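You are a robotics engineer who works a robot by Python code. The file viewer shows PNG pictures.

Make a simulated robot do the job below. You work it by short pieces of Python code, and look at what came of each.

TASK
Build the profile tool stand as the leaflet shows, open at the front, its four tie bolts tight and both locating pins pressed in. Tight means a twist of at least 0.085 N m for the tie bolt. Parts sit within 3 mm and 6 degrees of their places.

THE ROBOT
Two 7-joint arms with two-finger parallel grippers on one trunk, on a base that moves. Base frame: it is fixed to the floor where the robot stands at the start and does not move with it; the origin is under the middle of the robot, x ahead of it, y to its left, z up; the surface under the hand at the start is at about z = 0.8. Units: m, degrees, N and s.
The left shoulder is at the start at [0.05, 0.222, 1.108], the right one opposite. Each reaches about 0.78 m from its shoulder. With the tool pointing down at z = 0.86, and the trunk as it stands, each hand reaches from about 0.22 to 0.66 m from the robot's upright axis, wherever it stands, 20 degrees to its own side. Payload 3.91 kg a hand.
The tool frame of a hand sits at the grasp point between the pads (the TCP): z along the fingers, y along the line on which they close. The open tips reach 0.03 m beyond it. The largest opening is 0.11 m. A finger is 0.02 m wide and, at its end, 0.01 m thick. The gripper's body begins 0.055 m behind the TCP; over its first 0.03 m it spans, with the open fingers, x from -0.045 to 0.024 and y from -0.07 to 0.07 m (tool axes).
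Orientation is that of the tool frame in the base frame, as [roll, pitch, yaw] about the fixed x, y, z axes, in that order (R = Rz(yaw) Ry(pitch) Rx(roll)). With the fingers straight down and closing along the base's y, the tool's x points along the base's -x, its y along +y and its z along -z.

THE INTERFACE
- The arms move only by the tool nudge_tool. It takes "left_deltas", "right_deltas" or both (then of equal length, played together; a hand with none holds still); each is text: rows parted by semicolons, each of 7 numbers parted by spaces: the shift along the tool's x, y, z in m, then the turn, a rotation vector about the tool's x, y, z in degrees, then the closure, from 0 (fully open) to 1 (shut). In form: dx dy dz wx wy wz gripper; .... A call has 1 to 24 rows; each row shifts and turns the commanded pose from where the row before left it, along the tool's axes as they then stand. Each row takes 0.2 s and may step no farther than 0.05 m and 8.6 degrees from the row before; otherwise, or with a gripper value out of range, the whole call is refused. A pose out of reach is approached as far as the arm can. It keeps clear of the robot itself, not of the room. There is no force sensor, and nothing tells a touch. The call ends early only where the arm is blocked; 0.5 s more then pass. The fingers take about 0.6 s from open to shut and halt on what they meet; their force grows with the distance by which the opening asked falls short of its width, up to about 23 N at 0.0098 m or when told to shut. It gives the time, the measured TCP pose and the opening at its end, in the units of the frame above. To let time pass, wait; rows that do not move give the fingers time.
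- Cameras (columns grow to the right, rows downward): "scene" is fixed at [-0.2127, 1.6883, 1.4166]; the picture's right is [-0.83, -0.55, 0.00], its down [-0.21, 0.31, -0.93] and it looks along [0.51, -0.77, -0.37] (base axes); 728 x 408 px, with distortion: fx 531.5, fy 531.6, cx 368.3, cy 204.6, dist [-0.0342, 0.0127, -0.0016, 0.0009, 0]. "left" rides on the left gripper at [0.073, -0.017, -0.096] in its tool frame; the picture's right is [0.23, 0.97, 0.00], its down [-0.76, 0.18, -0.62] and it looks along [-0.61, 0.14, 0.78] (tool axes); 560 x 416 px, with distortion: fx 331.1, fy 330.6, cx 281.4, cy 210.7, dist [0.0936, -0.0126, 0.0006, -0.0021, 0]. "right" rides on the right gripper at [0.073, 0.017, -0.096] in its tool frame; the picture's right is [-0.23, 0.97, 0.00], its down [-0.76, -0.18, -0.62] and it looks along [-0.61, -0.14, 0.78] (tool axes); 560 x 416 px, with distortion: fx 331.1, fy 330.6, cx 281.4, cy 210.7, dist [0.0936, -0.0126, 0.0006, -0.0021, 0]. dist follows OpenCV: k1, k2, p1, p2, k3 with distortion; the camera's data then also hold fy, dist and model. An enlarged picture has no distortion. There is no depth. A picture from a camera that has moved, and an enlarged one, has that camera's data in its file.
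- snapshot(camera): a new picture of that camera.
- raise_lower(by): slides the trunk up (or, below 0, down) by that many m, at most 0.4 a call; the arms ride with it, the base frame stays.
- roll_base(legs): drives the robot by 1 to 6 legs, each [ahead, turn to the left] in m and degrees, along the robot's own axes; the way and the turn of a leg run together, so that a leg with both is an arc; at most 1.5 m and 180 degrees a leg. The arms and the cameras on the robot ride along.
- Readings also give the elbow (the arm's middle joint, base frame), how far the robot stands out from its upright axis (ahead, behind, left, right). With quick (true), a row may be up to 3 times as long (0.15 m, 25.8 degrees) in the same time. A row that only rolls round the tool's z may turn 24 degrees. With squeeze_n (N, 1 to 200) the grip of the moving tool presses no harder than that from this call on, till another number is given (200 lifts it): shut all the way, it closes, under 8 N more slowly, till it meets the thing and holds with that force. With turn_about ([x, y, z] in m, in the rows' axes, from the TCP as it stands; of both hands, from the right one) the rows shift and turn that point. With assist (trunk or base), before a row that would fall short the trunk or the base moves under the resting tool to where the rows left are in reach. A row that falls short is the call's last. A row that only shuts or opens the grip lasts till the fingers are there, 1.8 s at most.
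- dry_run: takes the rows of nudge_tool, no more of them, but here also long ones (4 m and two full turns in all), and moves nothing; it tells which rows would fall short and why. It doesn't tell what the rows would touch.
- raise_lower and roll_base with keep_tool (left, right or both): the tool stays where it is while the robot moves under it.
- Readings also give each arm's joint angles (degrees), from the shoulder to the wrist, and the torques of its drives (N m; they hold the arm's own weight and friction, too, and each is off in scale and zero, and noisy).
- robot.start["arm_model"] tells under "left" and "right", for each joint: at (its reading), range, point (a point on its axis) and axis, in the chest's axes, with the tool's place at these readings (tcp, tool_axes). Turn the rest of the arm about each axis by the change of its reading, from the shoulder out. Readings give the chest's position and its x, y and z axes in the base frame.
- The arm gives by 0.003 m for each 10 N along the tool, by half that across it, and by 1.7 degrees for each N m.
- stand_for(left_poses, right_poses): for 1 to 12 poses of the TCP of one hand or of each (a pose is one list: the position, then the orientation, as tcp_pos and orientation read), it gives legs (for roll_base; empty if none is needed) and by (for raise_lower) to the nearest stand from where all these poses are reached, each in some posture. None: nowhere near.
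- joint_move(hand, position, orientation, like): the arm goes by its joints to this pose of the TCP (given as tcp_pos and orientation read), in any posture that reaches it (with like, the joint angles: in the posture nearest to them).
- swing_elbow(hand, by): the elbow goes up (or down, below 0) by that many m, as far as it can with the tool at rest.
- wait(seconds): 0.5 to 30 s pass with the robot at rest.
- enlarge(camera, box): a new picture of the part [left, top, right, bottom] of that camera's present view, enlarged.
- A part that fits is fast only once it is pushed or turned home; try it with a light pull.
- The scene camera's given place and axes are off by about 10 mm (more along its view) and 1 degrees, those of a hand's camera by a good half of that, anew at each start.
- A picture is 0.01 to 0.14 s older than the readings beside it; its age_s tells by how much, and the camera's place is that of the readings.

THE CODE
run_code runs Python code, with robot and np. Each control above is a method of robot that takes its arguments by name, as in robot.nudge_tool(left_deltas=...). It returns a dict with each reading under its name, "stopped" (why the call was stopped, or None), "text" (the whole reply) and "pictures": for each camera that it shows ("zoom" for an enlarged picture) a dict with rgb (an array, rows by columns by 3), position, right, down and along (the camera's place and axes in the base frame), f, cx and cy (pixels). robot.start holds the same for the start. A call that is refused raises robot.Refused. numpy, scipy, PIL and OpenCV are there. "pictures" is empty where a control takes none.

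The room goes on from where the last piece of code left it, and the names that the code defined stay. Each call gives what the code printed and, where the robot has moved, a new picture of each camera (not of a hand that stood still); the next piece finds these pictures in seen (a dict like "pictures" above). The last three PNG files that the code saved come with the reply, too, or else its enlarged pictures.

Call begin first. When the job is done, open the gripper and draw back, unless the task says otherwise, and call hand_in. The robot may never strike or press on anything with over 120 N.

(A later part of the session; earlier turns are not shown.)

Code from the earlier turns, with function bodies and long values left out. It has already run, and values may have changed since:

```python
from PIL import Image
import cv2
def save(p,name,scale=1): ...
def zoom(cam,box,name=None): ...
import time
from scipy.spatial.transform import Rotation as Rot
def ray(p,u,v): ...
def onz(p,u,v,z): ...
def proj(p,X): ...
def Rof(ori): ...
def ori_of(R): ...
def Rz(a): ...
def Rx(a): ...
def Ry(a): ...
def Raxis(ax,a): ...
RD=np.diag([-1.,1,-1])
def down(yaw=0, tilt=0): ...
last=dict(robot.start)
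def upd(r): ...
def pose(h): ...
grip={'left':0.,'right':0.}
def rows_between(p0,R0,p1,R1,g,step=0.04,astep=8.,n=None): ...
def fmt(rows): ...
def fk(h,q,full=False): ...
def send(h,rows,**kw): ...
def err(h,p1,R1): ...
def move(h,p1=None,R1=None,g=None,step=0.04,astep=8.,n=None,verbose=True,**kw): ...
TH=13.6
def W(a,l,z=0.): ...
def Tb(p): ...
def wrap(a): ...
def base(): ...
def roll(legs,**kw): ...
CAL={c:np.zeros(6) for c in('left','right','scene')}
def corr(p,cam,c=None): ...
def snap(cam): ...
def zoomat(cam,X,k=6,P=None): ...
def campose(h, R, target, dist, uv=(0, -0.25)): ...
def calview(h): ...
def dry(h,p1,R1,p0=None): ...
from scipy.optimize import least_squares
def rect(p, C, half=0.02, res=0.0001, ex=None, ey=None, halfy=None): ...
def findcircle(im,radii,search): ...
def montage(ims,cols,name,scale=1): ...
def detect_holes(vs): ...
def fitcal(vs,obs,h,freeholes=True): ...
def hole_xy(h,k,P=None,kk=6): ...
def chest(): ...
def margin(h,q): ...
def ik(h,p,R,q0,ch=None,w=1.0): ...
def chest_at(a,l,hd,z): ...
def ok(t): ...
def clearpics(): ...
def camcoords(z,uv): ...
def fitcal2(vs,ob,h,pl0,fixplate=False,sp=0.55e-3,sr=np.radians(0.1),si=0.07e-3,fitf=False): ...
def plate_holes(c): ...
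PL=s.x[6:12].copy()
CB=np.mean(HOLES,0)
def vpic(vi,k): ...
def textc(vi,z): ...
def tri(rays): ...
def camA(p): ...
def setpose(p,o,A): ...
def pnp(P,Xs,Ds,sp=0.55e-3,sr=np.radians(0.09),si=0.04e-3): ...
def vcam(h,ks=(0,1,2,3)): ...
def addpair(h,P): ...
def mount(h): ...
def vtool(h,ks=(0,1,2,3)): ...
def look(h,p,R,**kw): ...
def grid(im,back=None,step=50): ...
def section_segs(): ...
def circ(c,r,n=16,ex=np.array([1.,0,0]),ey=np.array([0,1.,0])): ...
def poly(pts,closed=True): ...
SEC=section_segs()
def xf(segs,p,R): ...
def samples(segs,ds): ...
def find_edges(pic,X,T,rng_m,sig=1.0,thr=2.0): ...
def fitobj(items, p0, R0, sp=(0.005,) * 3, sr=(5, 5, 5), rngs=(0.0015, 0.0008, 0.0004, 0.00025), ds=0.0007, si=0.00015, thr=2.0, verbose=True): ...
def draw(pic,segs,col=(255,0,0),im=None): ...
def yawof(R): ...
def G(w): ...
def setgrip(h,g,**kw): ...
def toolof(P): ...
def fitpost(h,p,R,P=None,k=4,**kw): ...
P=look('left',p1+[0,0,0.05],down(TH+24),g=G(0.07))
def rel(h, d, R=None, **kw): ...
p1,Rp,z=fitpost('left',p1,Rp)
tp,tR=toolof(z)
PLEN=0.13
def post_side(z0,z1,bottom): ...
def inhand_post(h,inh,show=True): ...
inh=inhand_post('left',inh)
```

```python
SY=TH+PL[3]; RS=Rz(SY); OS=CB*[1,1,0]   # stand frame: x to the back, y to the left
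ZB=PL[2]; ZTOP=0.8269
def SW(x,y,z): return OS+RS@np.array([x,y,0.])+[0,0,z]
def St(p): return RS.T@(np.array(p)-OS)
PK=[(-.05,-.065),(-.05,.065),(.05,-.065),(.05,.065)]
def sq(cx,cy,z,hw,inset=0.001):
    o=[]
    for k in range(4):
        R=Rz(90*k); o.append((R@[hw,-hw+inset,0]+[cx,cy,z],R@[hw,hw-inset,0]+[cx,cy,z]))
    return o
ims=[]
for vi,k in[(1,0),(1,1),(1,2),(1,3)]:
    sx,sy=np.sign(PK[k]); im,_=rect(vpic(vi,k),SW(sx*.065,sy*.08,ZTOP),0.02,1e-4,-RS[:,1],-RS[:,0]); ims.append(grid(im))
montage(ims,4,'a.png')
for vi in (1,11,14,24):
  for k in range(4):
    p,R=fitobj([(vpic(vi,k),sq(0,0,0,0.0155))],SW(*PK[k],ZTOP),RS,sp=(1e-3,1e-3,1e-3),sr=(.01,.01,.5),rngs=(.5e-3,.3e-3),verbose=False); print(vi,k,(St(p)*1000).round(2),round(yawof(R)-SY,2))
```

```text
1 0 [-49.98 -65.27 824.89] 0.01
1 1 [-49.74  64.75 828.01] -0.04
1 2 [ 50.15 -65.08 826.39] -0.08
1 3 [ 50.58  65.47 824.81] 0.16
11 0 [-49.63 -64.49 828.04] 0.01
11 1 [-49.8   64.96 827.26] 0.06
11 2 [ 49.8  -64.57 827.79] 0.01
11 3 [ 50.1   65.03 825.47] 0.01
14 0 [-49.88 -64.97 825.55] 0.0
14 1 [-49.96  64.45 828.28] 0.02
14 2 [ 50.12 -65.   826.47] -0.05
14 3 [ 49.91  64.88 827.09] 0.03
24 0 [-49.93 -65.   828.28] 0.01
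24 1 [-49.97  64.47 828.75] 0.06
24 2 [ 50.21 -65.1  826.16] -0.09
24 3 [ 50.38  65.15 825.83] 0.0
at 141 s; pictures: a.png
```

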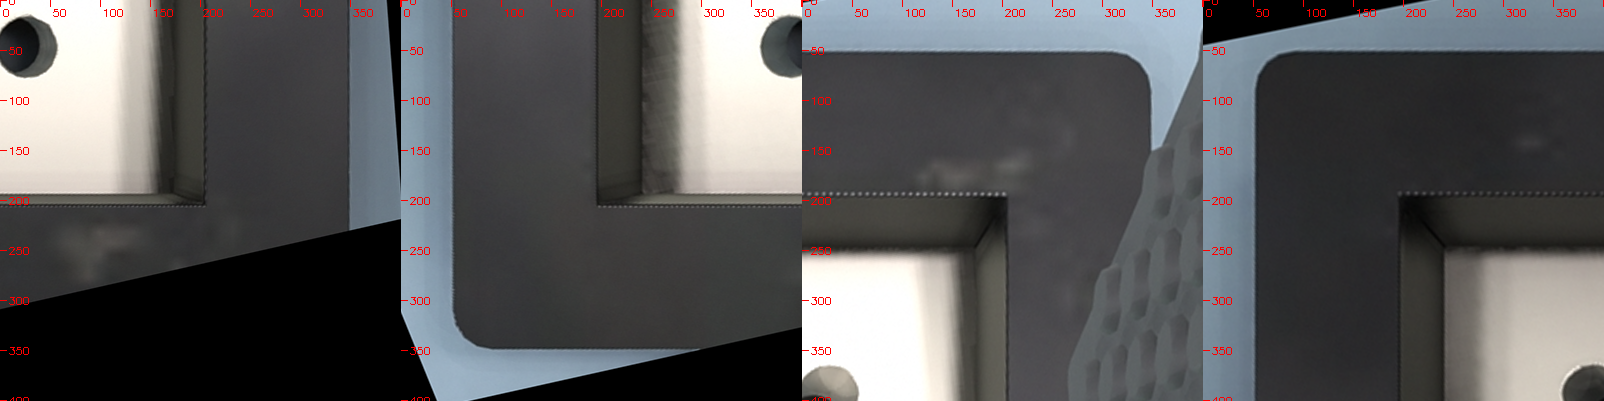

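```python
def box(c,R,half): return (np.array(c,float),np.array(R,float),np.array(half,float))
def hidden(o,X,boxes):
    hid=np.zeros(len(X),bool); D=X-o
    for c,R,hf in boxes:
        oo=R.T@(o-c); d=D@R; d=np.where(np.abs(d)<1e-9,1e-9,d)
        t1=(-hf-oo)/d; t2=(hf-oo)/d; tn=np.minimum(t1,t2).max(1); tf=np.maximum(t1,t2).min(1)
        hid|=(tn<tf)&(tf>0)&(tn<1)
    return hid
def handboxes(P):
    tp,tR=toolof(P); w=last[P['cam']+'_width']/2
    B=[box(tp+tR@[0,s_*(w+.007),0.012],tR,[.0125,.009,.022]) for s_ in(-1,1)]
    B+=[box(tp+tR@[0,s_*(w+.011),-0.025],tR,[.014,.013,.033]) for s_ in(-1,1)]
    return B+[box(tp+tR@[-.01,0,-.07],tR,[.038,.12,.018])]
def visible(pic,segs,p,R,boxes,ds=2e-3):
    P,T=samples(segs,ds); X=P@R.T+p; uv=proj(pic,X); H,Wd=pic['rgb'].shape[:2]
    g=~hidden(pic['position'],X,boxes)&(uv[:,0]>5)&(uv[:,0]<Wd-5)&(uv[:,1]>5)&(uv[:,1]<H-5)&((X-pic['position'])@pic['along']>0.02)
    return [(a-t*ds/2,a+t*ds/2) for a,t in zip(P[g],T[g])]
V3=lambda *a: np.array(a,float)
OUTL=[(V3(.08,-.09,ZTOP),V3(.08,.09,ZTOP)),(V3(-.075,.095,ZTOP),V3(.075,.095,ZTOP)),(V3(-.075,-.095,ZTOP),V3(.075,-.095,ZTOP)),(V3(-.08,-.09,ZTOP),V3(-.08,.09,ZTOP))]
placed={}   # name -> dict(box=..., segs=... in stand frame)
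Z0=V3(0,0,ZTOP)
def platesegs(o):
    oc=St(o); S_=[]
    if oc[0]<.078: S_.append(OUTL[0])
    if oc[1]<.093: S_.append(OUTL[1])
    if oc[1]>-.093: S_.append(OUTL[2])
    if oc[0]>-.078: S_.append(OUTL[3])
    for k,(x,y) in enumerate(PK):
        if 'post%d'%k in placed: continue
        q=sq(x,y,ZTOP,0.0155)
        S_+=[s for s,nn in zip(q,[(1,0),(0,1),(-1,0),(0,-1)]) if (oc[:2]-s[0][:2])@nn>0.01]
        d=V3(x,y,ZB)-oc; d=d/d[2]*(ZTOP-ZB)
        if np.abs(d[:2]).max()<0.0115: S_+=circ(V3(x,y,ZB),3.15e-3,12)
    for v in placed.values(): S_+=v.get('segs',[])
    return S_
def vstand(h,spots,held=(),P=None,k=4,show=None,extra=(),rngs=(2e-3,1e-3,.5e-3,.3e-3),verbose=True):
    """true camera/tool pose from the stand's features. returns corrected picture"""
    P=snap(h) if P is None else P; tp,tR=toolof(P)
    boxes=handboxes(P)+[box(tp+tR@c,tR@R,hf) for c,R,hf in held]+[box(SW(*c),RS@R,hf) for v in placed.values() for c,R,hf in v.get('boxes',[])]
    S_=[(a-Z0,b-Z0) for a,b in platesegs(P['position'])+list(extra)]; items=[]; p0=SW(*Z0)
    for s_ in spots:
        z=zoomat(h,SW(*s_),k,P); sg=visible(z,S_,p0,RS,boxes,1.5e-3)
        if len(sg)>3: items.append((z,sg))
    p,R=fitobj(items,p0,RS,sp=(.8e-3,)*3,sr=(.1,.1,.1),rngs=rngs,ds=1.4e-3,si=0.3e-3,verbose=verbose)
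    if show: montage([draw(z,xf(sg,p,R)) for z,sg in items],3,show,0.8)
    dR=RS@R.T
    Q=setpose(P,p0+dR@(P['position']-p),dR@camA(P)); Q['fix']=(p0,p,dR); return Q
def refix(z,Q):
    p0,p,dR=Q['fix']; return setpose(z,p0+dR@(z['position']-p),dR@camA(z))
def objpose(Q,inh): tp,tR=toolof(Q); return tp+tR@inh[0],tR@inh[1]
def toolfor(p,R,inh): tR=R@inh[1].T; return p-tR@inh[0],tR
def postheld(inh): return [box(inh[0]+inh[1]@[0,0,-.065],inh[1],[.0165,.0165,.0665])]
def report(Q,inh,pt,Rt,off=V3(0,0,-PLEN)):
    p,R=objpose(Q,inh); e=RS.T@((p+R@off)-(pt+Rt@off))*1000; a=np.degrees(RS.T@Rot.from_matrix(R@Rt.T).as_rotvec())
    print('err mm',e.round(2),'deg',a.round(2)); return e,a
k=2; pt=SW(*PK[k],ZTOP+PLEN+0.015)
tp,tR=toolfor(pt,RS,inh); move('left',tp+[0,0,.01],tR,step=0.025); move('left',tp,tR)
Q=vstand('left',[(.055,-.07,ZTOP),(.06,.07,ZTOP),(.02,-.09,ZTOP)],postheld(inh),show='a.png'); e,a=report(Q,inh,pt,RS)
```

```text
left at [0.3785 0.8956 0.97  ] err mm [-0.3 -3.5  1. ] deg [ 0.09 -0.46  0.06] w 0.0299
left at [0.378  0.9008 0.9583] err mm [-0.8  1.7 -0.7] deg [-0.24  0.08  0.16] w 0.0299
fit: n 243 / 244 med|e| mm 0.015 in0.1: 0.95 moved [-0.12 -0.19 -0.29] [-0.    0.01 -0.  ]
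err mm [-0.16  1.49  0.07] deg [-0.14  0.12  0.11]
at 143 s; pictures: scene, left, a.png
```

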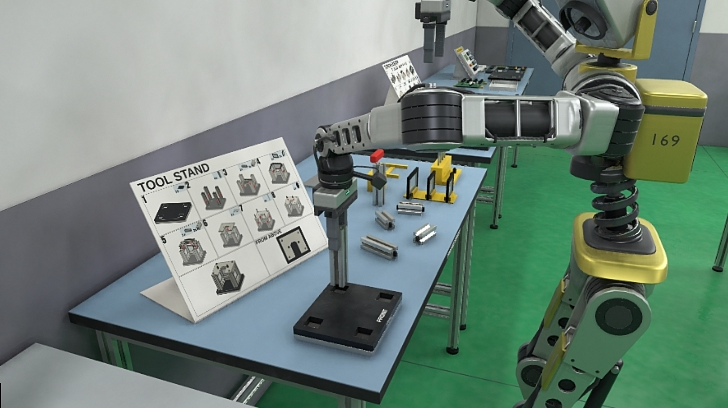

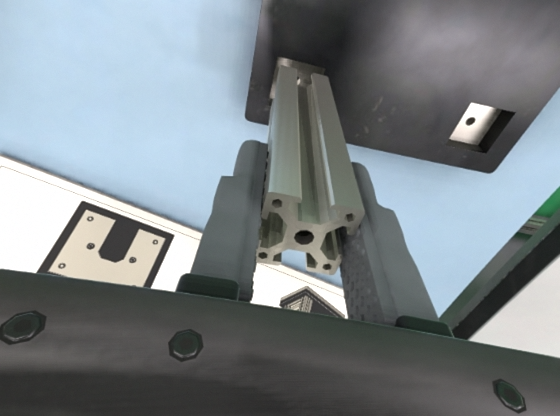

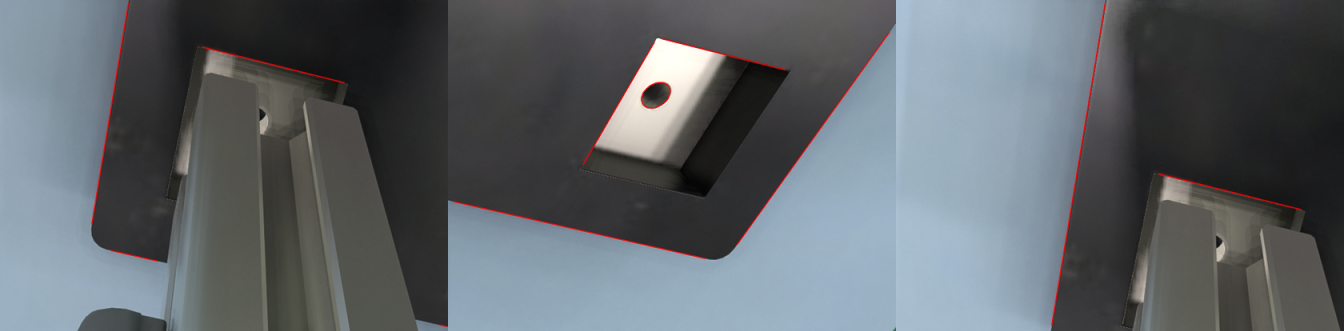

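```python
def nudge(h,dp=(0,0,0),da=(0,0,0),about=None,n=1,g=None,**kw):
    # dp: world shift (m) of point 'about' (world, default TCP); da: world rotvec in degrees
    p,R=pose(h); dR=Rot.from_rotvec(np.radians(da)).as_matrix()
    p1=p+np.array(dp,float) if about is None else about+np.array(dp,float)+dR@(p-about)
    return send(h,rows_between(p,R,p1,dR@R,grip[h] if g is None else g,n=max(n,int(np.ceil(np.linalg.norm(p1-p)/0.04)),int(np.ceil(np.linalg.norm(da)/8)))),**kw)
def servo(h,meas,inh,pt,Rt,off,tol=(.25,.25,.7),atol=(.35,.35,.3),n=14,gain=0.8):
    tol=np.array(tol); atol=np.array(atol)
    for i in range(n):
        Q=meas(); e,a=report(Q,inh,pt,Rt,off)
        if (np.abs(e)<tol).all() and (np.abs(a)<atol).all(): return True,Q
        if np.abs(e).max()>8 or np.abs(a).max()>5: print('too far'); return False,Q
        p,R=objpose(Q,inh)
        g=np.where(np.abs(e)>1.2,1.0,gain); ga=np.where(np.abs(a)>atol*0.6,0.8,0)
        nudge(h,-RS@(e*g)/1000,-RS@(a*ga),about=p+R@off)
    return False,Q
def lift(by): return upd(robot.raise_lower(by=float(by)))
def tiny(): Image.fromarray(np.zeros((4,4,3),np.uint8)).save('t.png')
spots=[(.055,-.07,ZTOP),(.06,.07,ZTOP)]
meas=lambda show=None: vstand('left',spots,postheld(inh),verbose=bool(show),show=show)
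okk,Q=servo('left',meas,inh,SW(*PK[k],ZTOP+PLEN+0.015),RS,V3(0,0,-PLEN),tol=(.6,.6,1))
lift(-0.0125)
okk,Q=servo('left',meas,inh,SW(*PK[k],ZTOP+PLEN+0.0025),RS,V3(0,0,-PLEN))
Q=meas('a.png'); print(okk)
```

```text
err mm [-0.16  1.48  0.07] deg [-0.13  0.12  0.11]
err mm [-0.53 -0.66 -0.44] deg [-0.15  0.2   0.06]
err mm [ 0.7  -0.15  0.17] deg [-0.19  0.12  0.13]
err mm [-0.76  0.16 -0.3 ] deg [-0.18  0.05  0.08]
err mm [-0.45  0.37  0.18] deg [-0.11  0.08  0.13]
err mm [-0.66  0.32  0.98] deg [-0.17  0.02  0.06]
err mm [-0.47  0.62  0.1 ] deg [-0.14  0.05  0.17]
err mm [ 0.11 -0.57 -0.54] deg [-0.15  0.07  0.09]
err mm [ 1.26 -0.19  0.09] deg [-0.21  0.11  0.11]
err mm [-0.99  0.18 -0.73] deg [-0.16  0.12  0.02]
err mm [0.38 0.9  0.11] deg [-0.21  0.17  0.18]
err mm [-0.17 -0.44 -0.15] deg [-0.17  0.19  0.11]
err mm [-0.24 -0.54 -0.27] deg [-0.18  0.2   0.1 ]
err mm [-0.26 -0.53 -0.32] deg [-0.18  0.21  0.11]
err mm [0.7  0.08 0.16] deg [-0.14  0.08  0.09]
err mm [-0.7   0.43 -0.14] deg [-0.18  0.08  0.04]
err mm [0.52 0.04 0.71] deg [-0.15  0.17  0.1 ]
err mm [-0.72 -0.18 -0.05] deg [-0.13  0.13  0.07]
err mm [ 0.21  0.69 -0.49] deg [-0.13  0.06  0.1 ]
fit: n 152 / 155 med|e| mm 0.026 in0.1: 0.89 moved [-0.23  0.57 -0.57] [-0.01  0.03 -0.05]
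False
at 152 s; pictures: scene, right, left, a.png
```

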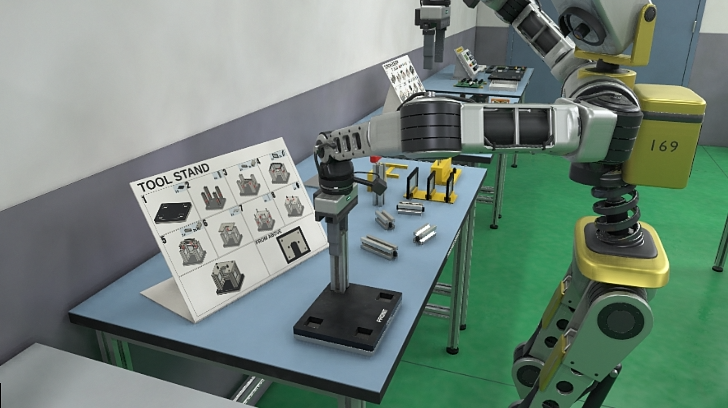

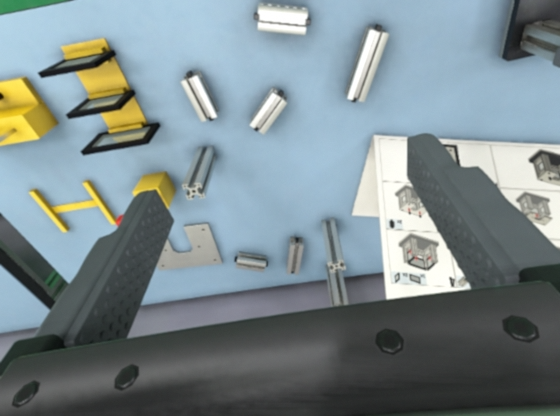

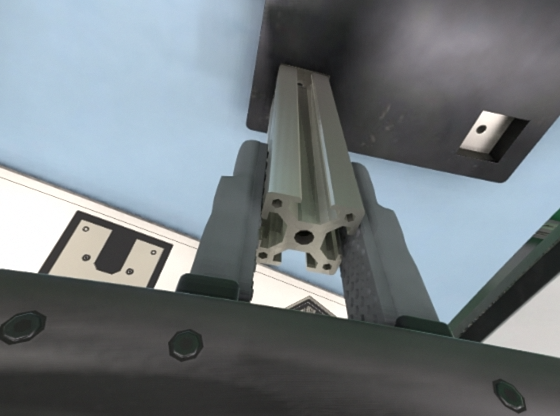

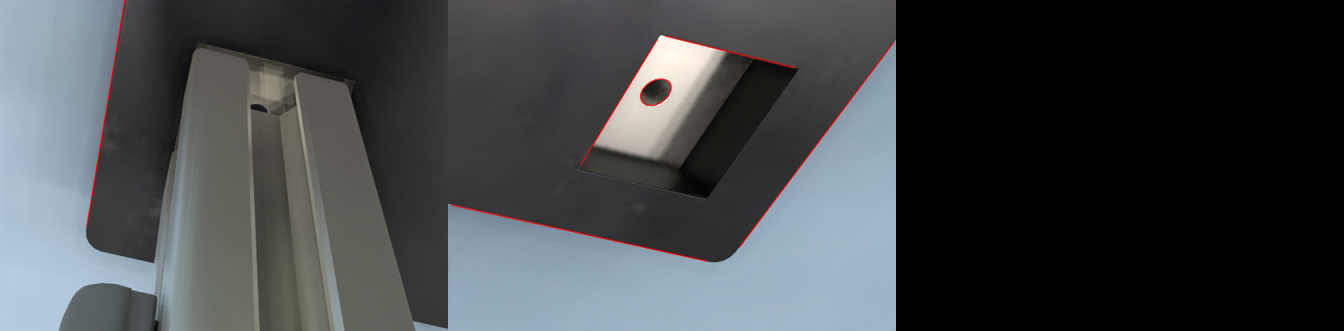

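```python
def servo(h,meas,inh,pt,Rt,off,tol=(.28,.28,1.),atol=(.4,.4,.3),n=40,gain=0.4,quiet=True):
    tol=np.array(tol); atol=np.array(atol); hist=[]
    for i in range(n):
        Q=meas(); p,R=objpose(Q,inh); e=RS.T@((p+R@off)-(pt+Rt@off))*1000; a=np.degrees(RS.T@Rot.from_matrix(R@Rt.T).as_rotvec())
        if not quiet: print(e.round(2),a.round(2))
        if (np.abs(e)<tol).all() and (np.abs(a)<atol).all(): print('servo ok',i,e.round(2),a.round(2)); return True,Q
        if np.abs(e).max()>8 or np.abs(a).max()>5: print('too far',e,a); return False,Q
        d=np.sign(e)*np.maximum(np.abs(e)*gain,np.abs(e)-0.6); ga=np.where(np.abs(a)>atol*0.6,0.7,0)
        nudge(h,-RS@d/1000,-RS@(a*ga),about=p+R@off)
    print('servo failed',e.round(2),a.round(2)); return False,Q
t0=time.time()
okk,Q=servo('left',meas,inh,SW(*PK[k],ZTOP+PLEN+0.002),RS,V3(0,0,-PLEN),quiet=False)
print(time.time()-t0)
if okk:
    lift(-0.005); Q=meas('a.png'); report(Q,inh,SW(*PK[k],ZTOP+PLEN),RS); inh2=inhand_post('left',inh,show=False)
```

```text
[-0.63 -0.85  0.44] [-0.11  0.12 -0.09]
[-0.3  -0.3   0.67] [-0.12  0.11 -0.05]
[ 0.08 -0.19  0.8 ] [-0.16  0.06  0.14]
servo ok 2 [ 0.08 -0.19  0.8 ] [-0.16  0.06  0.14]
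11.676480531692505
fit: n 150 / 152 med|e| mm 0.016 in0.1: 0.93 moved [-0.06 -0.44  0.69] [-0.02 -0.    0.02]
err mm [ 0.06 -0.01 -2.18] deg [-0.22  0.14  0.11]
fit: n 639 / 700 med|e| mm 0.022 in0.1: 0.93 moved [ 0.16  0.1  -0.16] [ 0.16 -0.18  0.03]
in tool [  0.75  -0.28 -12.72] bottom [  0.35   0.15 117.28] rot [-0.19 -0.18 -0.23]
at 154 s; pictures: scene, right, left, a.png
```

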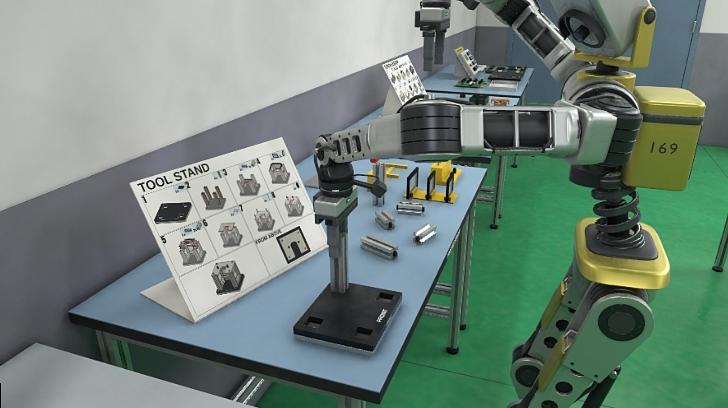

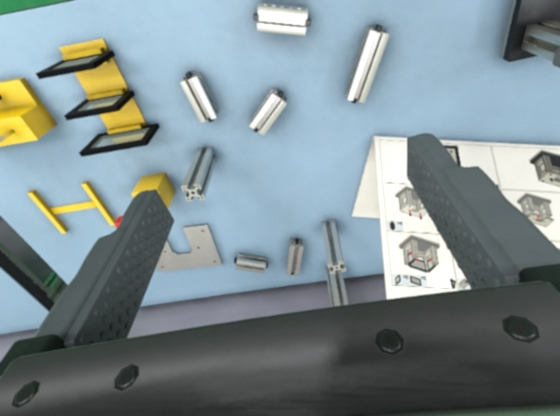

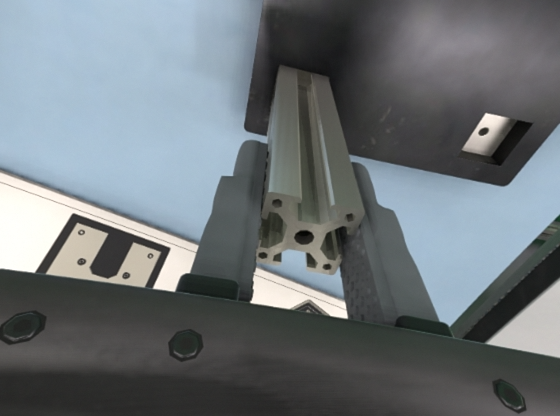

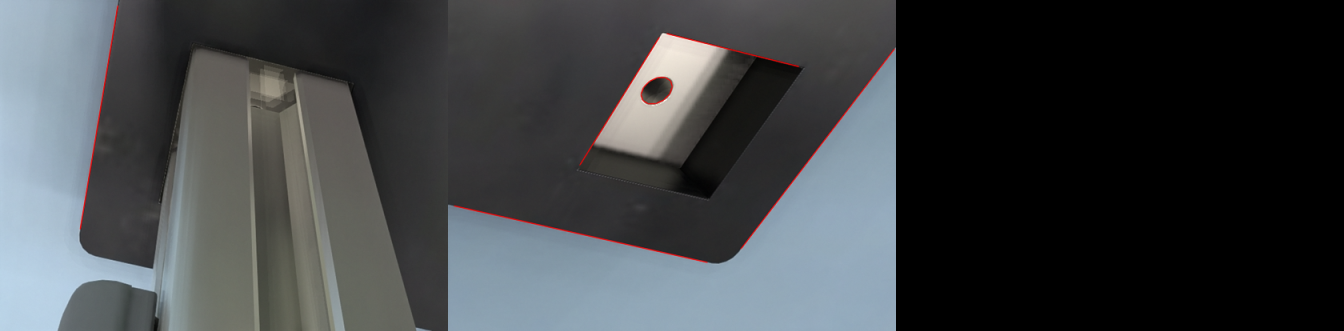

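```python
def toppose(Q,p,R,k=4,show=None,**kw):
    z=refix(zoomat(Q['cam'],p,k,Q),Q)
    p,R=fitobj([(z,SEC)],p,R,sr=(.3,.3,2),sp=(3e-3,3e-3,3e-3),rngs=(2e-3,1e-3,.5e-3,.25e-3),**kw)
    if show: Image.fromarray(draw(z,xf(SEC,p,R))).save(show)
    print('top',(St(p)*1000).round(2),np.degrees(RS.T@Rot.from_matrix(R@RS.T).as_rotvec()).round(2)); return p,R
for by in (-0.007,-0.007):
    lift(by); Q=meas(); report(Q,inh,SW(*PK[k],ZTOP+PLEN),RS); toppose(Q,*objpose(Q,inh))
tiny()
```

```text
err mm [ 0.02 -0.22 -9.34] deg [-0.12  0.1   0.11]
fit: n 292 / 328 med|e| mm 0.034 in0.1: 0.86 moved [0.03 0.04 0.  ] [-0.01  0.   -0.01]
top [ 50.27 -64.93 947.57] [-0.13  0.1   0.1 ]
err mm [  0.19   0.04 -13.72] deg [-0.07  0.08  0.14]
fit: n 290 / 328 med|e| mm 0.035 in0.1: 0.85 moved [0.02 0.03 0.02] [-0.02  0.01 -0.01]
top [ 50.4  -64.78 943.2 ] [-0.09  0.09  0.13]
at 155 s; pictures: scene, right, left
```

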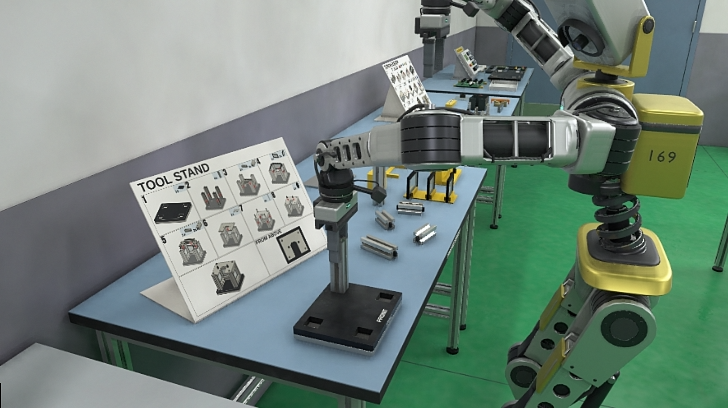

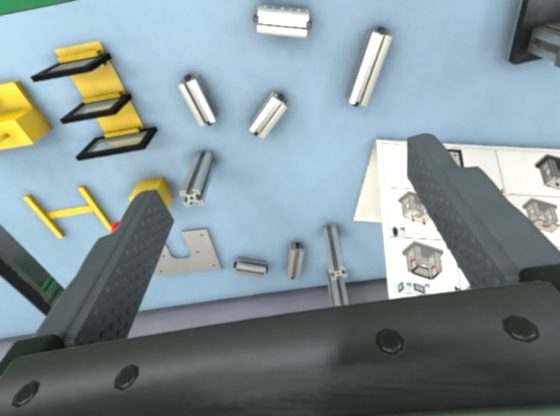

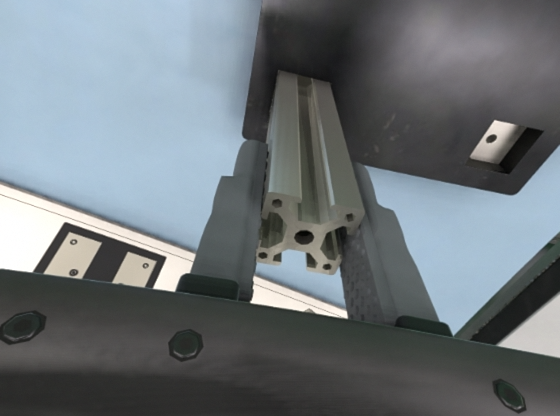

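```python
lift(0.002); setgrip('left',G(0.034)); setgrip('left',G(0.06)); lift(0.04)
def addpost(k,p,R):
    ps,Rs=St(p),RS.T@R
    placed['post%d'%k]=dict(p=ps,R=Rs,boxes=[box(ps+Rs@[0,0,-.0665],Rs,[.016,.016,.0655])])
addpost(k,SW(*PK[k],0.943),RS)
rel('left',[0,0,0.03])
Q=vstand('left',spots+[(-.0,-.09,ZTOP)]); p,R=toppose(Q,SW(*PK[k],0.943),RS,show='a.png')
```

```text
width 0.0335
width 0.0599
left at [0.3779 0.8993 0.9977] err mm [-2.2  1.2  0.5] deg [ 0.02 -0.1   0.1 ] w 0.0599
fit: n 234 / 235 med|e| mm 0.018 in0.1: 0.95 moved [-0.06  1.13  0.3 ] [ 0.01  0.03 -0.01]
fit: n 328 / 328 med|e| mm 0.028 in0.1: 0.83 moved [0.08 0.07 0.13] [-0.01 -0.08  0.07]
top [ 50.09 -64.95 943.13] [-0.03 -0.08  0.07]
at 159 s; pictures: scene, right, left, a.png
```

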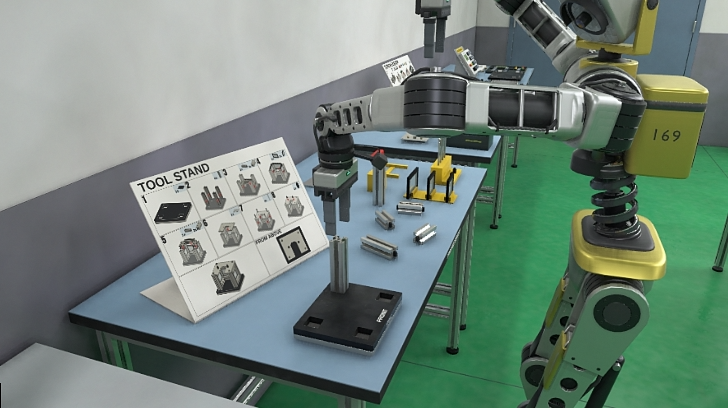

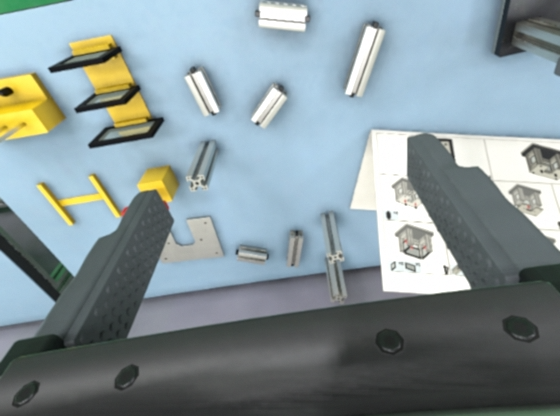

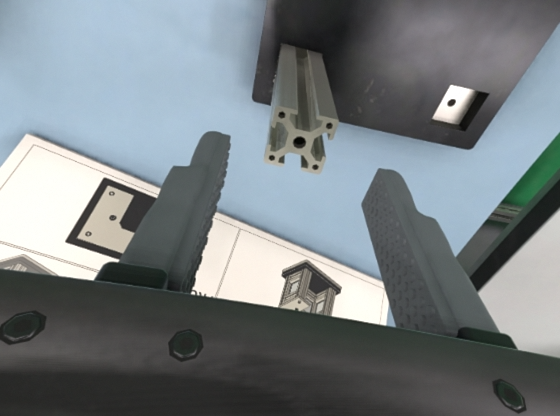

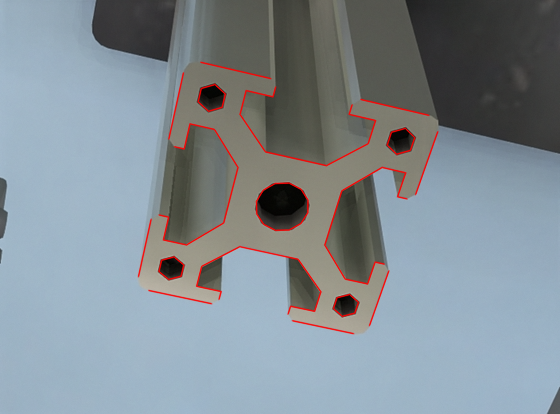

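```python
c,A=chest()
pr=c+A@[0.17,-0.45,0.0]; print(dry('right',pr,A@Rz(-40)@RD))
move('right',pr,A@Rz(-40)@RD); print(last['right_joint angles'],last['stands out'])
move('left',W(0.12,0.78,1.08),down(TH),g=0)
PA=look('left',W(0.13,0.50,1.08),down(TH-13,0)); print(last['left_joint angles'])
im,back=rect(PA,W(0.35,0.45,0.83),0.45,7e-4,halfy=0.37); Image.fromarray(grid(im,step=100)).save('a.png')
```

```text
right hand would fall short: row 4, 5 (row 4: joint 1, 6 at its end (1 is at the shoulder); short by 0.074 m and 7.0 degrees; another posture of the arm reaches the last pose; with assist the robot looks for a place from which the rows are in reach)
right at [0.2757 0.3085 1.2537] err mm [ 52.8 142.5  27.5] deg [-0.    0.31 15.2 ] w 0.1098
[167.3, 76.7, -125.0, 122.4, -53.1, 115.7, -106.2] [0.561, 0.293, 0.462, 0.575]
left at [0.3391 0.8859 1.0827] err mm [2.5 2.  2.7] deg [-0.1  -0.02  0.1 ] w 0.1094
left at [0.4089 0.6117 1.0767] err mm [-3.2 -2.4 -3.3] deg [ 0.2  0.2 -0.4] w 0.1094
[103.4, -3.2, -102.7, 66.6, 107.7, -83.6, 52.2]
at 164 s; pictures: scene, right, left, a.png
```

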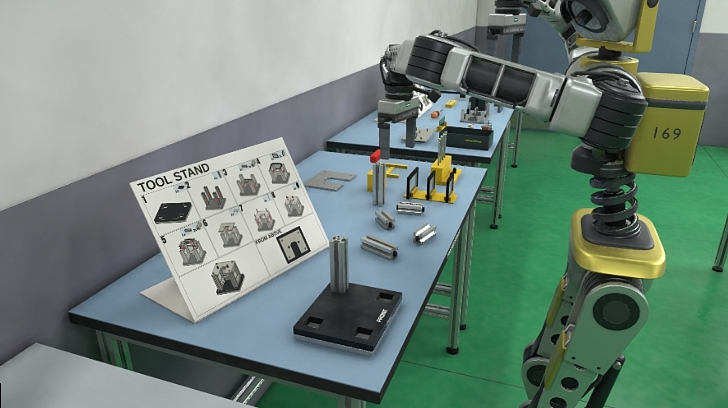

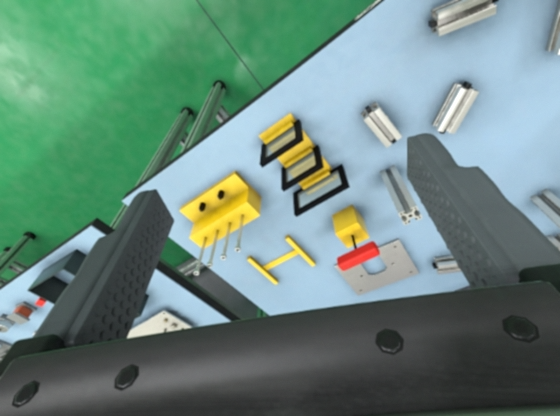

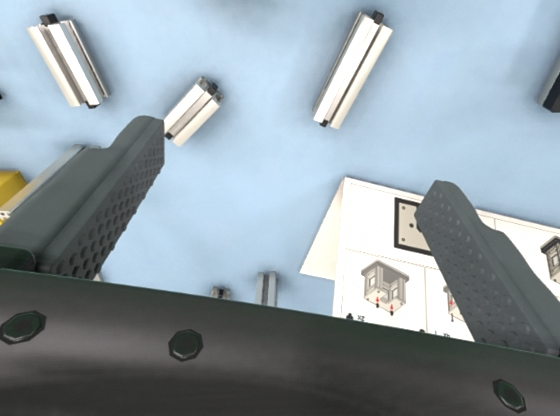

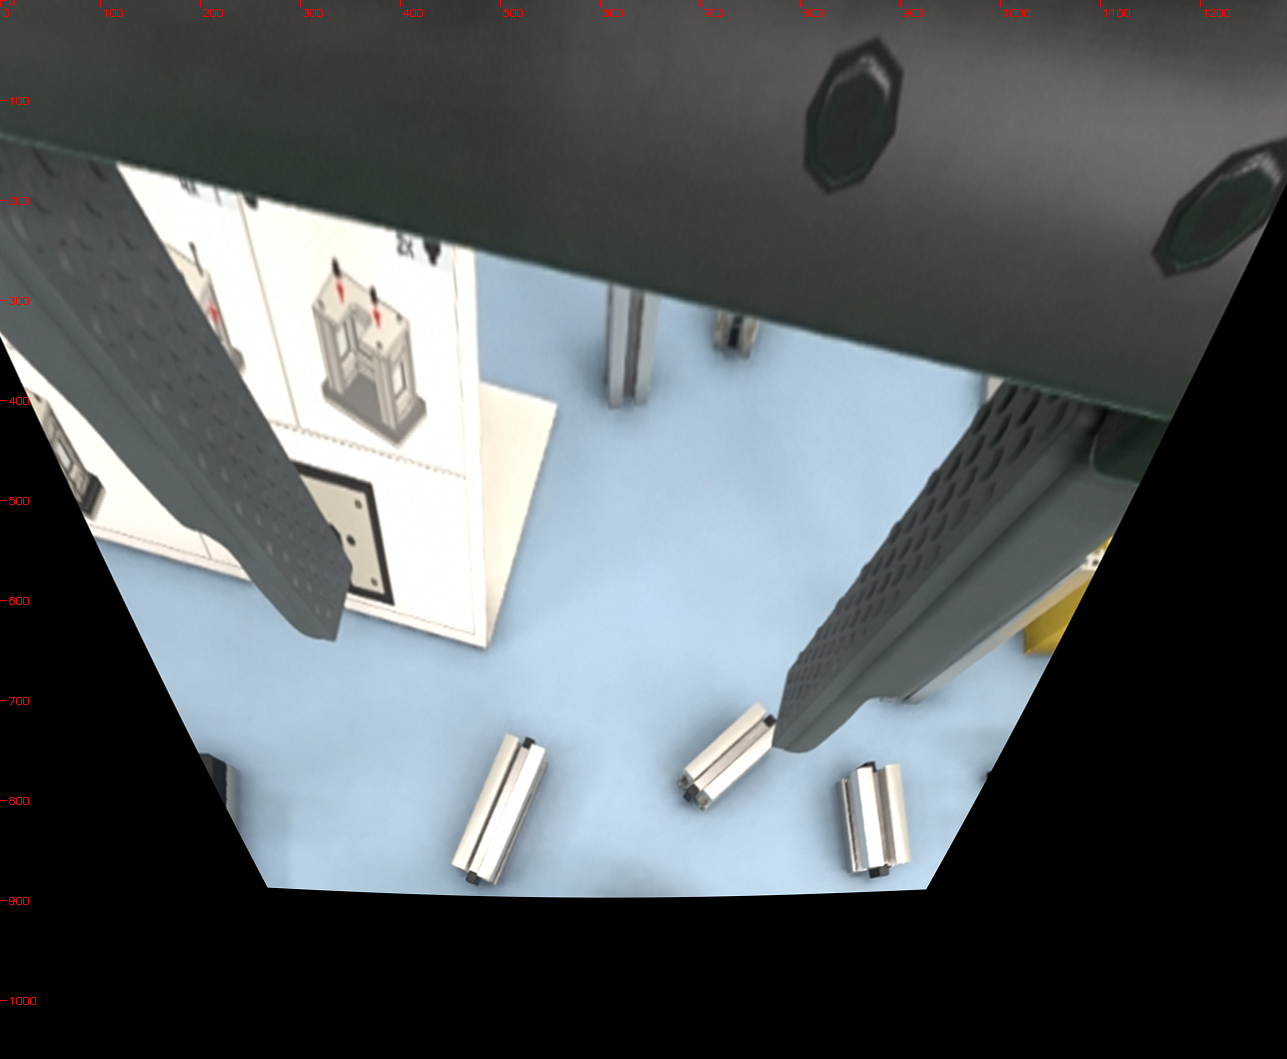

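```python
_move=move
def move(h,p1=None,R1=None,g=None,check=True,**kw):
    p,R=pose(h); p1=p if p1 is None else np.array(p1,float); R1=R if R1 is None else R1
    if check and (np.linalg.norm(p1-p)>0.02 or np.abs(R1-R).max()>0.1):
        t=dry(h,p1,R1)
        if not ok(t): raise RuntimeError(t)
    r=_move(h,p1,R1,g,**kw)
    if r.get('stopped'): raise RuntimeError('stopped: '+str(r['stopped']))
    return r
c,A=chest()
move('right',c+A@[0.33,-0.40,-0.02],A@Rz(-20)@RD); print(last['right_joint angles'],last['stands out'])
PA=look('left',W(0.16,0.42,1.13),down(TH-13,22)); print(last['left_joint angles'])
z=corr(zoom('left',[160,20,420,213]),'left'); Image.fromarray(grid(z['rgb'])).save('a.png')
```

```text
right at [0.3654 0.2584 1.2104] err mm [ 1.3  0.6 -0.4] deg [ 0.02  0.11 -0.  ] w 0.1098
[151.0, 80.0, -123.3, 108.7, -71.7, 112.4, -130.6] [0.515, 0.293, 0.293, 0.575]
left at [0.4613 0.542  1.1313] err mm [ 1.2 -1.4  1.3] deg [-0.37  0.2   0.05] w 0.1094
[111.1, -13.7, -103.9, 60.5, 98.5, -72.4, 59.6]
at 166 s; pictures: scene, right, left, a.png
```

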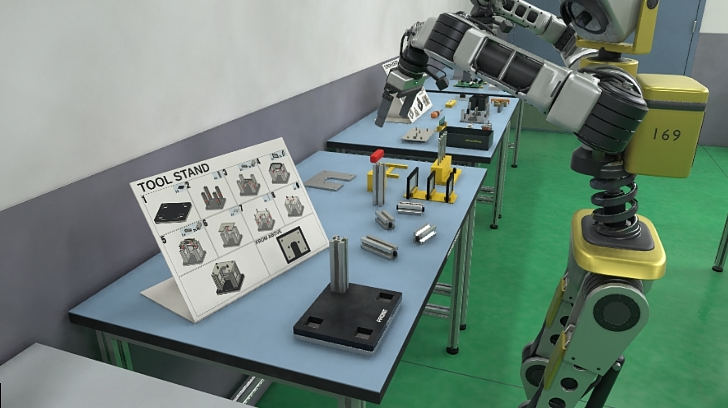

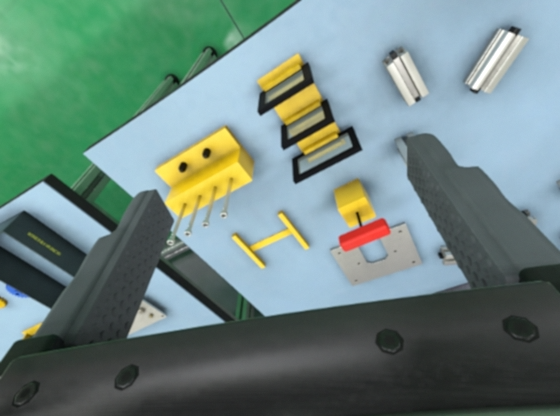

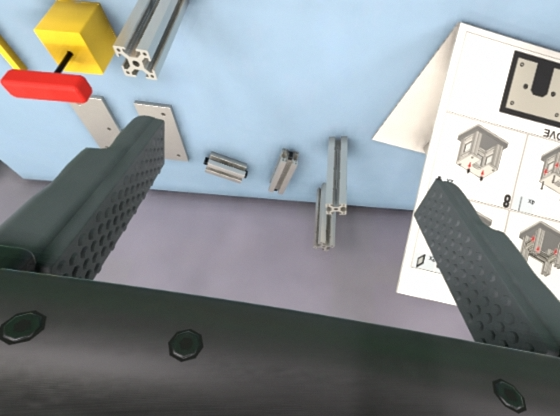

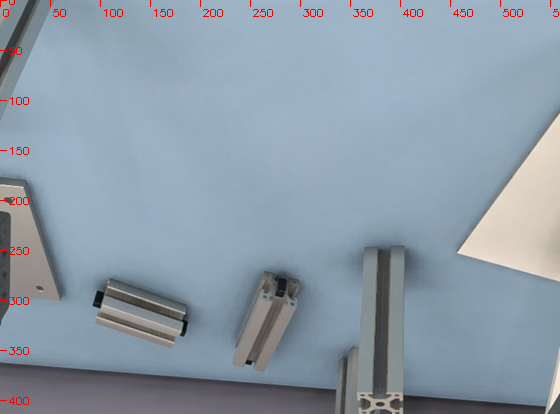

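```python
ZTB=0.801
for n,(u,v,zz) in dict(p2=(134,63,.931),p3=(336,209,.931),p4=(324,247,.931),r5=(226,170,.825),r6=(284,175,.831),keytop=(46,86,.93),keyblk=(70,54,.86),leafR=(462,23,ZTB),leafRB=(373,140,ZTB),plateNL=(171,106,.809),plateFL=(188,160,.809),plateNL2=(136,103,.809)).items():
    print(n,Tb(onz(PA,u,v,zz)))
SC=snap('scene')
# leaflet top right corner by two views
print('leaf top',Tb(tri([ray(PA,397,292),ray(SC,283,138)])[0]))
ims=[]
posts={}
for n,(u,v) in dict(p2=(134,63),p3=(336,209),p4=(324,247)).items():
    X=onz(PA,u,v,.931); z=zoomat('left',X,6,PA); ims.append(grid(rect(z,X,0.025,1.25e-4)[0])); posts[n]=X
montage(ims,3,'a.png')
```

```text
p2 [0.2541 0.2517 0.931 ]
p3 [0.4771 0.4613 0.931 ]
p4 [0.6117 0.4555 0.931 ]
r5 [0.5443 0.2648 0.825 ]
r6 [0.5378 0.373  0.831 ]
keytop [0.2898 0.1478 0.93  ]
keyblk [0.3033 0.1343 0.86  ]
leafR [0.2823 0.5688 0.801 ]
leafRB [0.4671 0.5154 0.801 ]
plateNL [0.4157 0.1993 0.809 ]
plateFL [0.5442 0.1899 0.809 ]
plateNL2 [0.4154 0.1456 0.809 ]
leaf top [0.4323 0.526  1.0654]
at 166 s; pictures: a.png
```

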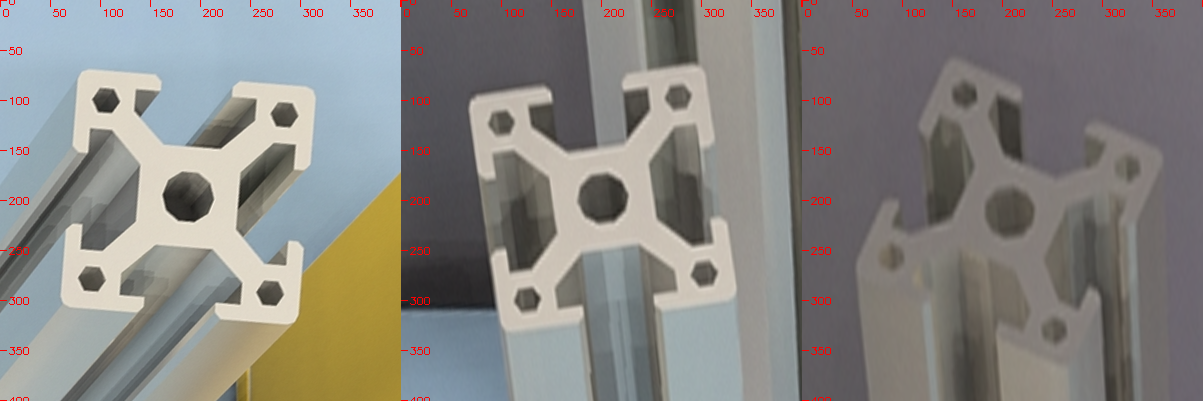

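```python
SC=snap('scene')
ims=[];zs={}
for n,X in dict(post=SW(.05,-.065,.943),k1=SW(-.05,.065,ZTOP),p2=W(.254,.253,.931)).items():
    z=zoomat('scene',X,6,SC); zs[n]=z; im=grid(z['rgb']); u=proj(z,X)[0]; cv2.drawMarker(im,(int(u[0]),int(u[1])),(255,0,0)); ims.append(im)
z=corr(zoom('scene',[400,100,728,408]),'scene'); zs['robot']=z; ims.append(grid(z['rgb']))
montage(ims,2,'a.png')
```

```text
at 166 s; pictures: a.png
```

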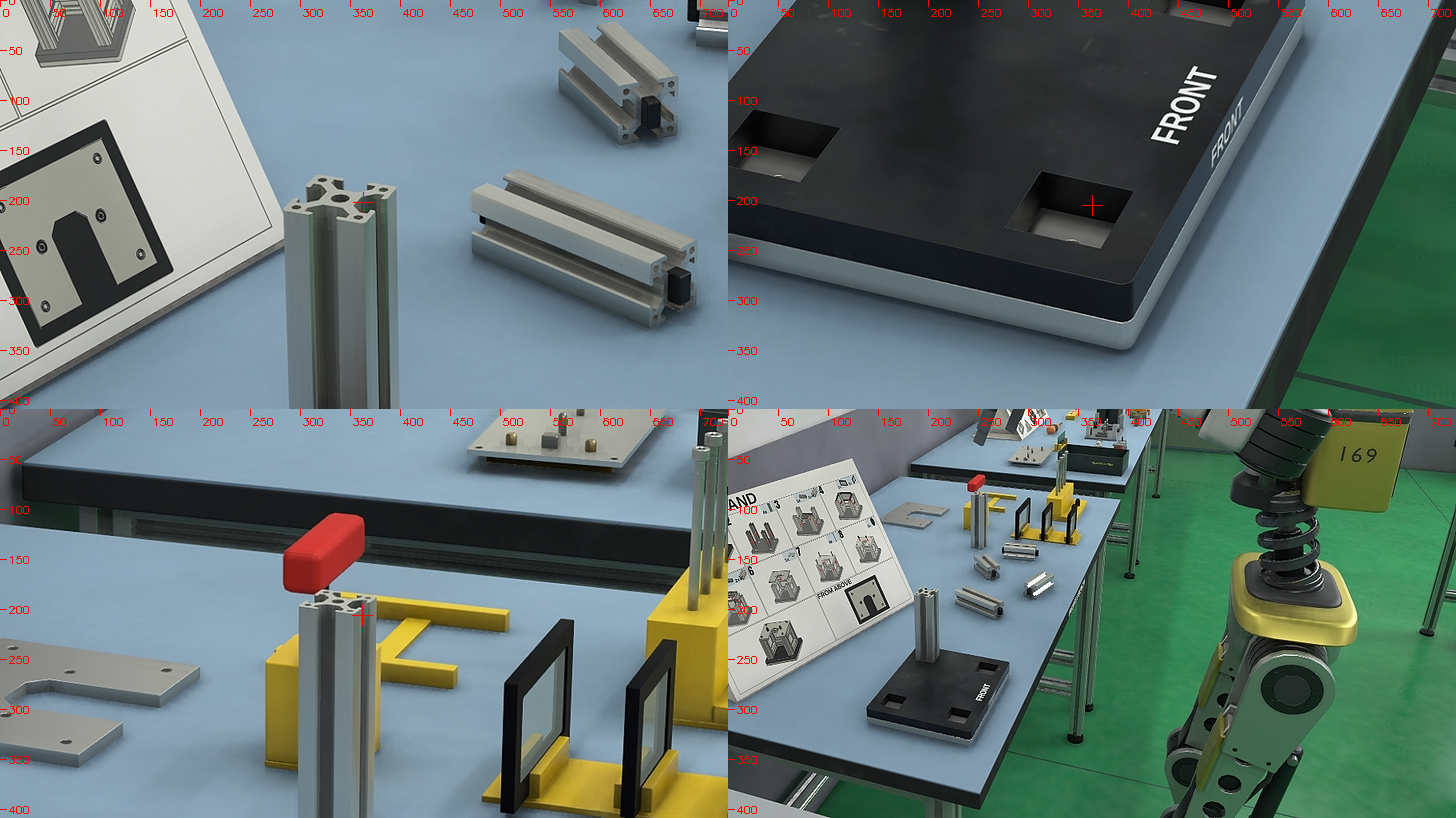

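```python
pts=[('post',(340,198),SW(.0501,-.065,.9431)),('p2',(338,601-409),W(.2541,.2532,.931)),
('k1',(1042-728,171),SW(-.05+.0155,.065-.0155,ZTOP)),('k1',(1133-728,190),SW(-.05-.0155,.065-.0155,ZTOP)),('k1',(1102-728,248),SW(-.05-.0155,.065+.0155,ZTOP)),('k1',(1005-728,226),SW(-.05+.0155,.065+.0155,ZTOP)),
('k1',(753-728,110),SW(.05+.0155,.065-.0155,ZTOP)),('k1',(839-728,127),SW(.05-.0155,.065-.0155,ZTOP)),('k1',(800-728,181),SW(.05-.0155,.065+.0155,ZTOP))]
def f(c): return np.r_[np.concatenate([proj(corr(zs[n]['raw'],'scene',c),X)[0]-uv for n,uv,X in pts]),c[:3]/0.012,c[3:]/np.radians(1)]
s=least_squares(f,np.zeros(6),x_scale=1e-3); print(s.x[:3]*1000,np.degrees(s.x[3:]),s.fun.round(1)); CAL['scene']=s.x
zr=corr(zs['robot']['raw'],'scene'); c,A=chest()
def onplane(p,u,v,P0,n):
    o,d=ray(p,u,v); return o+d*((P0-o)@n)/(d@n)
for n,(u,v,y) in dict(hipfrontL=(1232-728,612-409,.09),hipbackL=(1356-728,635-409,.09),hipfrontR=(1240-728,556-409,-.09),motor=(1284-728,690-409,.15),motor2=(1284-728,690-409,.2),knee=(1182-728,772-409,-.15),thigh=(1210-728,720-409,.15),waist=(1288-728,560-409,0),chestbot=(1240-728,500-409,0)).items():
    print(n,A.T@(onplane(zr,u,v,c+A[:,1]*y,A[:,1])-c*[1,1,0]))
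r=robot.stand_for(left_poses=[list(W(.61,.454,.92))+list(ori_of(down(TH+66,30)))]); print(r['text'])
r=robot.stand_for(left_poses=[list(W(.477,.461,.92))+list(ori_of(down(TH+98,20)))]); print(r['text'])
r=robot.stand_for(right_poses=[list(W(.61,.454,.92))+list(ori_of(down(TH+66,30)))]); print(r['text'])
```

```text
[-2.6543 -6.1284 11.8082] [-0.4525  0.543  -0.0154] [-0.6 -0.1  0.   0.2 -1.  -0.6  1.   0.3 -1.1 -0.2  0.6  0.8 -0.3 -1.3  1.2  0.4  0.1  0.5 -0.2 -0.5  1.  -0.5  0.5 -0. ]
hipfrontL [0.0569 0.0899 0.9201]
hipbackL [-0.1168  0.0899  0.9107]
hipfrontR [ 0.0417 -0.0901  0.943 ]
motor [-0.0259  0.1499  0.8342]
motor2 [-0.0165  0.1999  0.8642]
knee [ 0.0788 -0.1501  0.4136]
thigh [0.0682 0.1499 0.7592]
waist [-0.0211 -0.0001  0.981 ]
chestbot [ 0.0639 -0.0001  1.0722]
legs: [[0.0, -45.0], [0.2121, 0.0], [0.0, -45.0]]
by: -0.1
legs: [[0.15, 0.0], [0.0, -90.0]]
by: -0.1
legs: [[0.0, -56.3], [0.2704, 0.0], [0.0, 146.3]]
by: -0.1
at 166 s; pictures: scene
```

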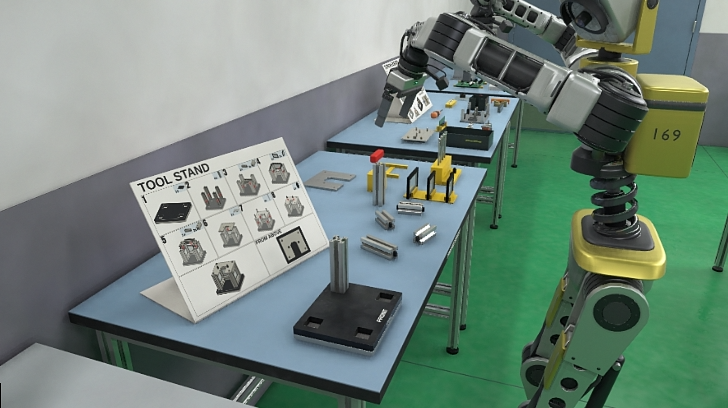

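```python
move('left',W(0.08,0.6,1.15),down(TH,10))
roll([[0,-88]])
z=corr(zoom('scene',[440,130,728,408]),'scene'); Image.fromarray(grid(z['rgb'])).resize((1092,613)).save('a.png'); print(last['stands out'])
```

```text
left at [0.3381 0.7007 1.1494] err mm [-1.9  1.1 -0.6] deg [ 0.4  -0.42  0.15] w 0.1094
base [-0.3414  0.5546] hd -84.8 reading [-0.0594, 0.5547, -71.2]
[0.457, 0.293, 0.366, 0.576]
at 172 s; pictures: scene, right, left, a.png
```

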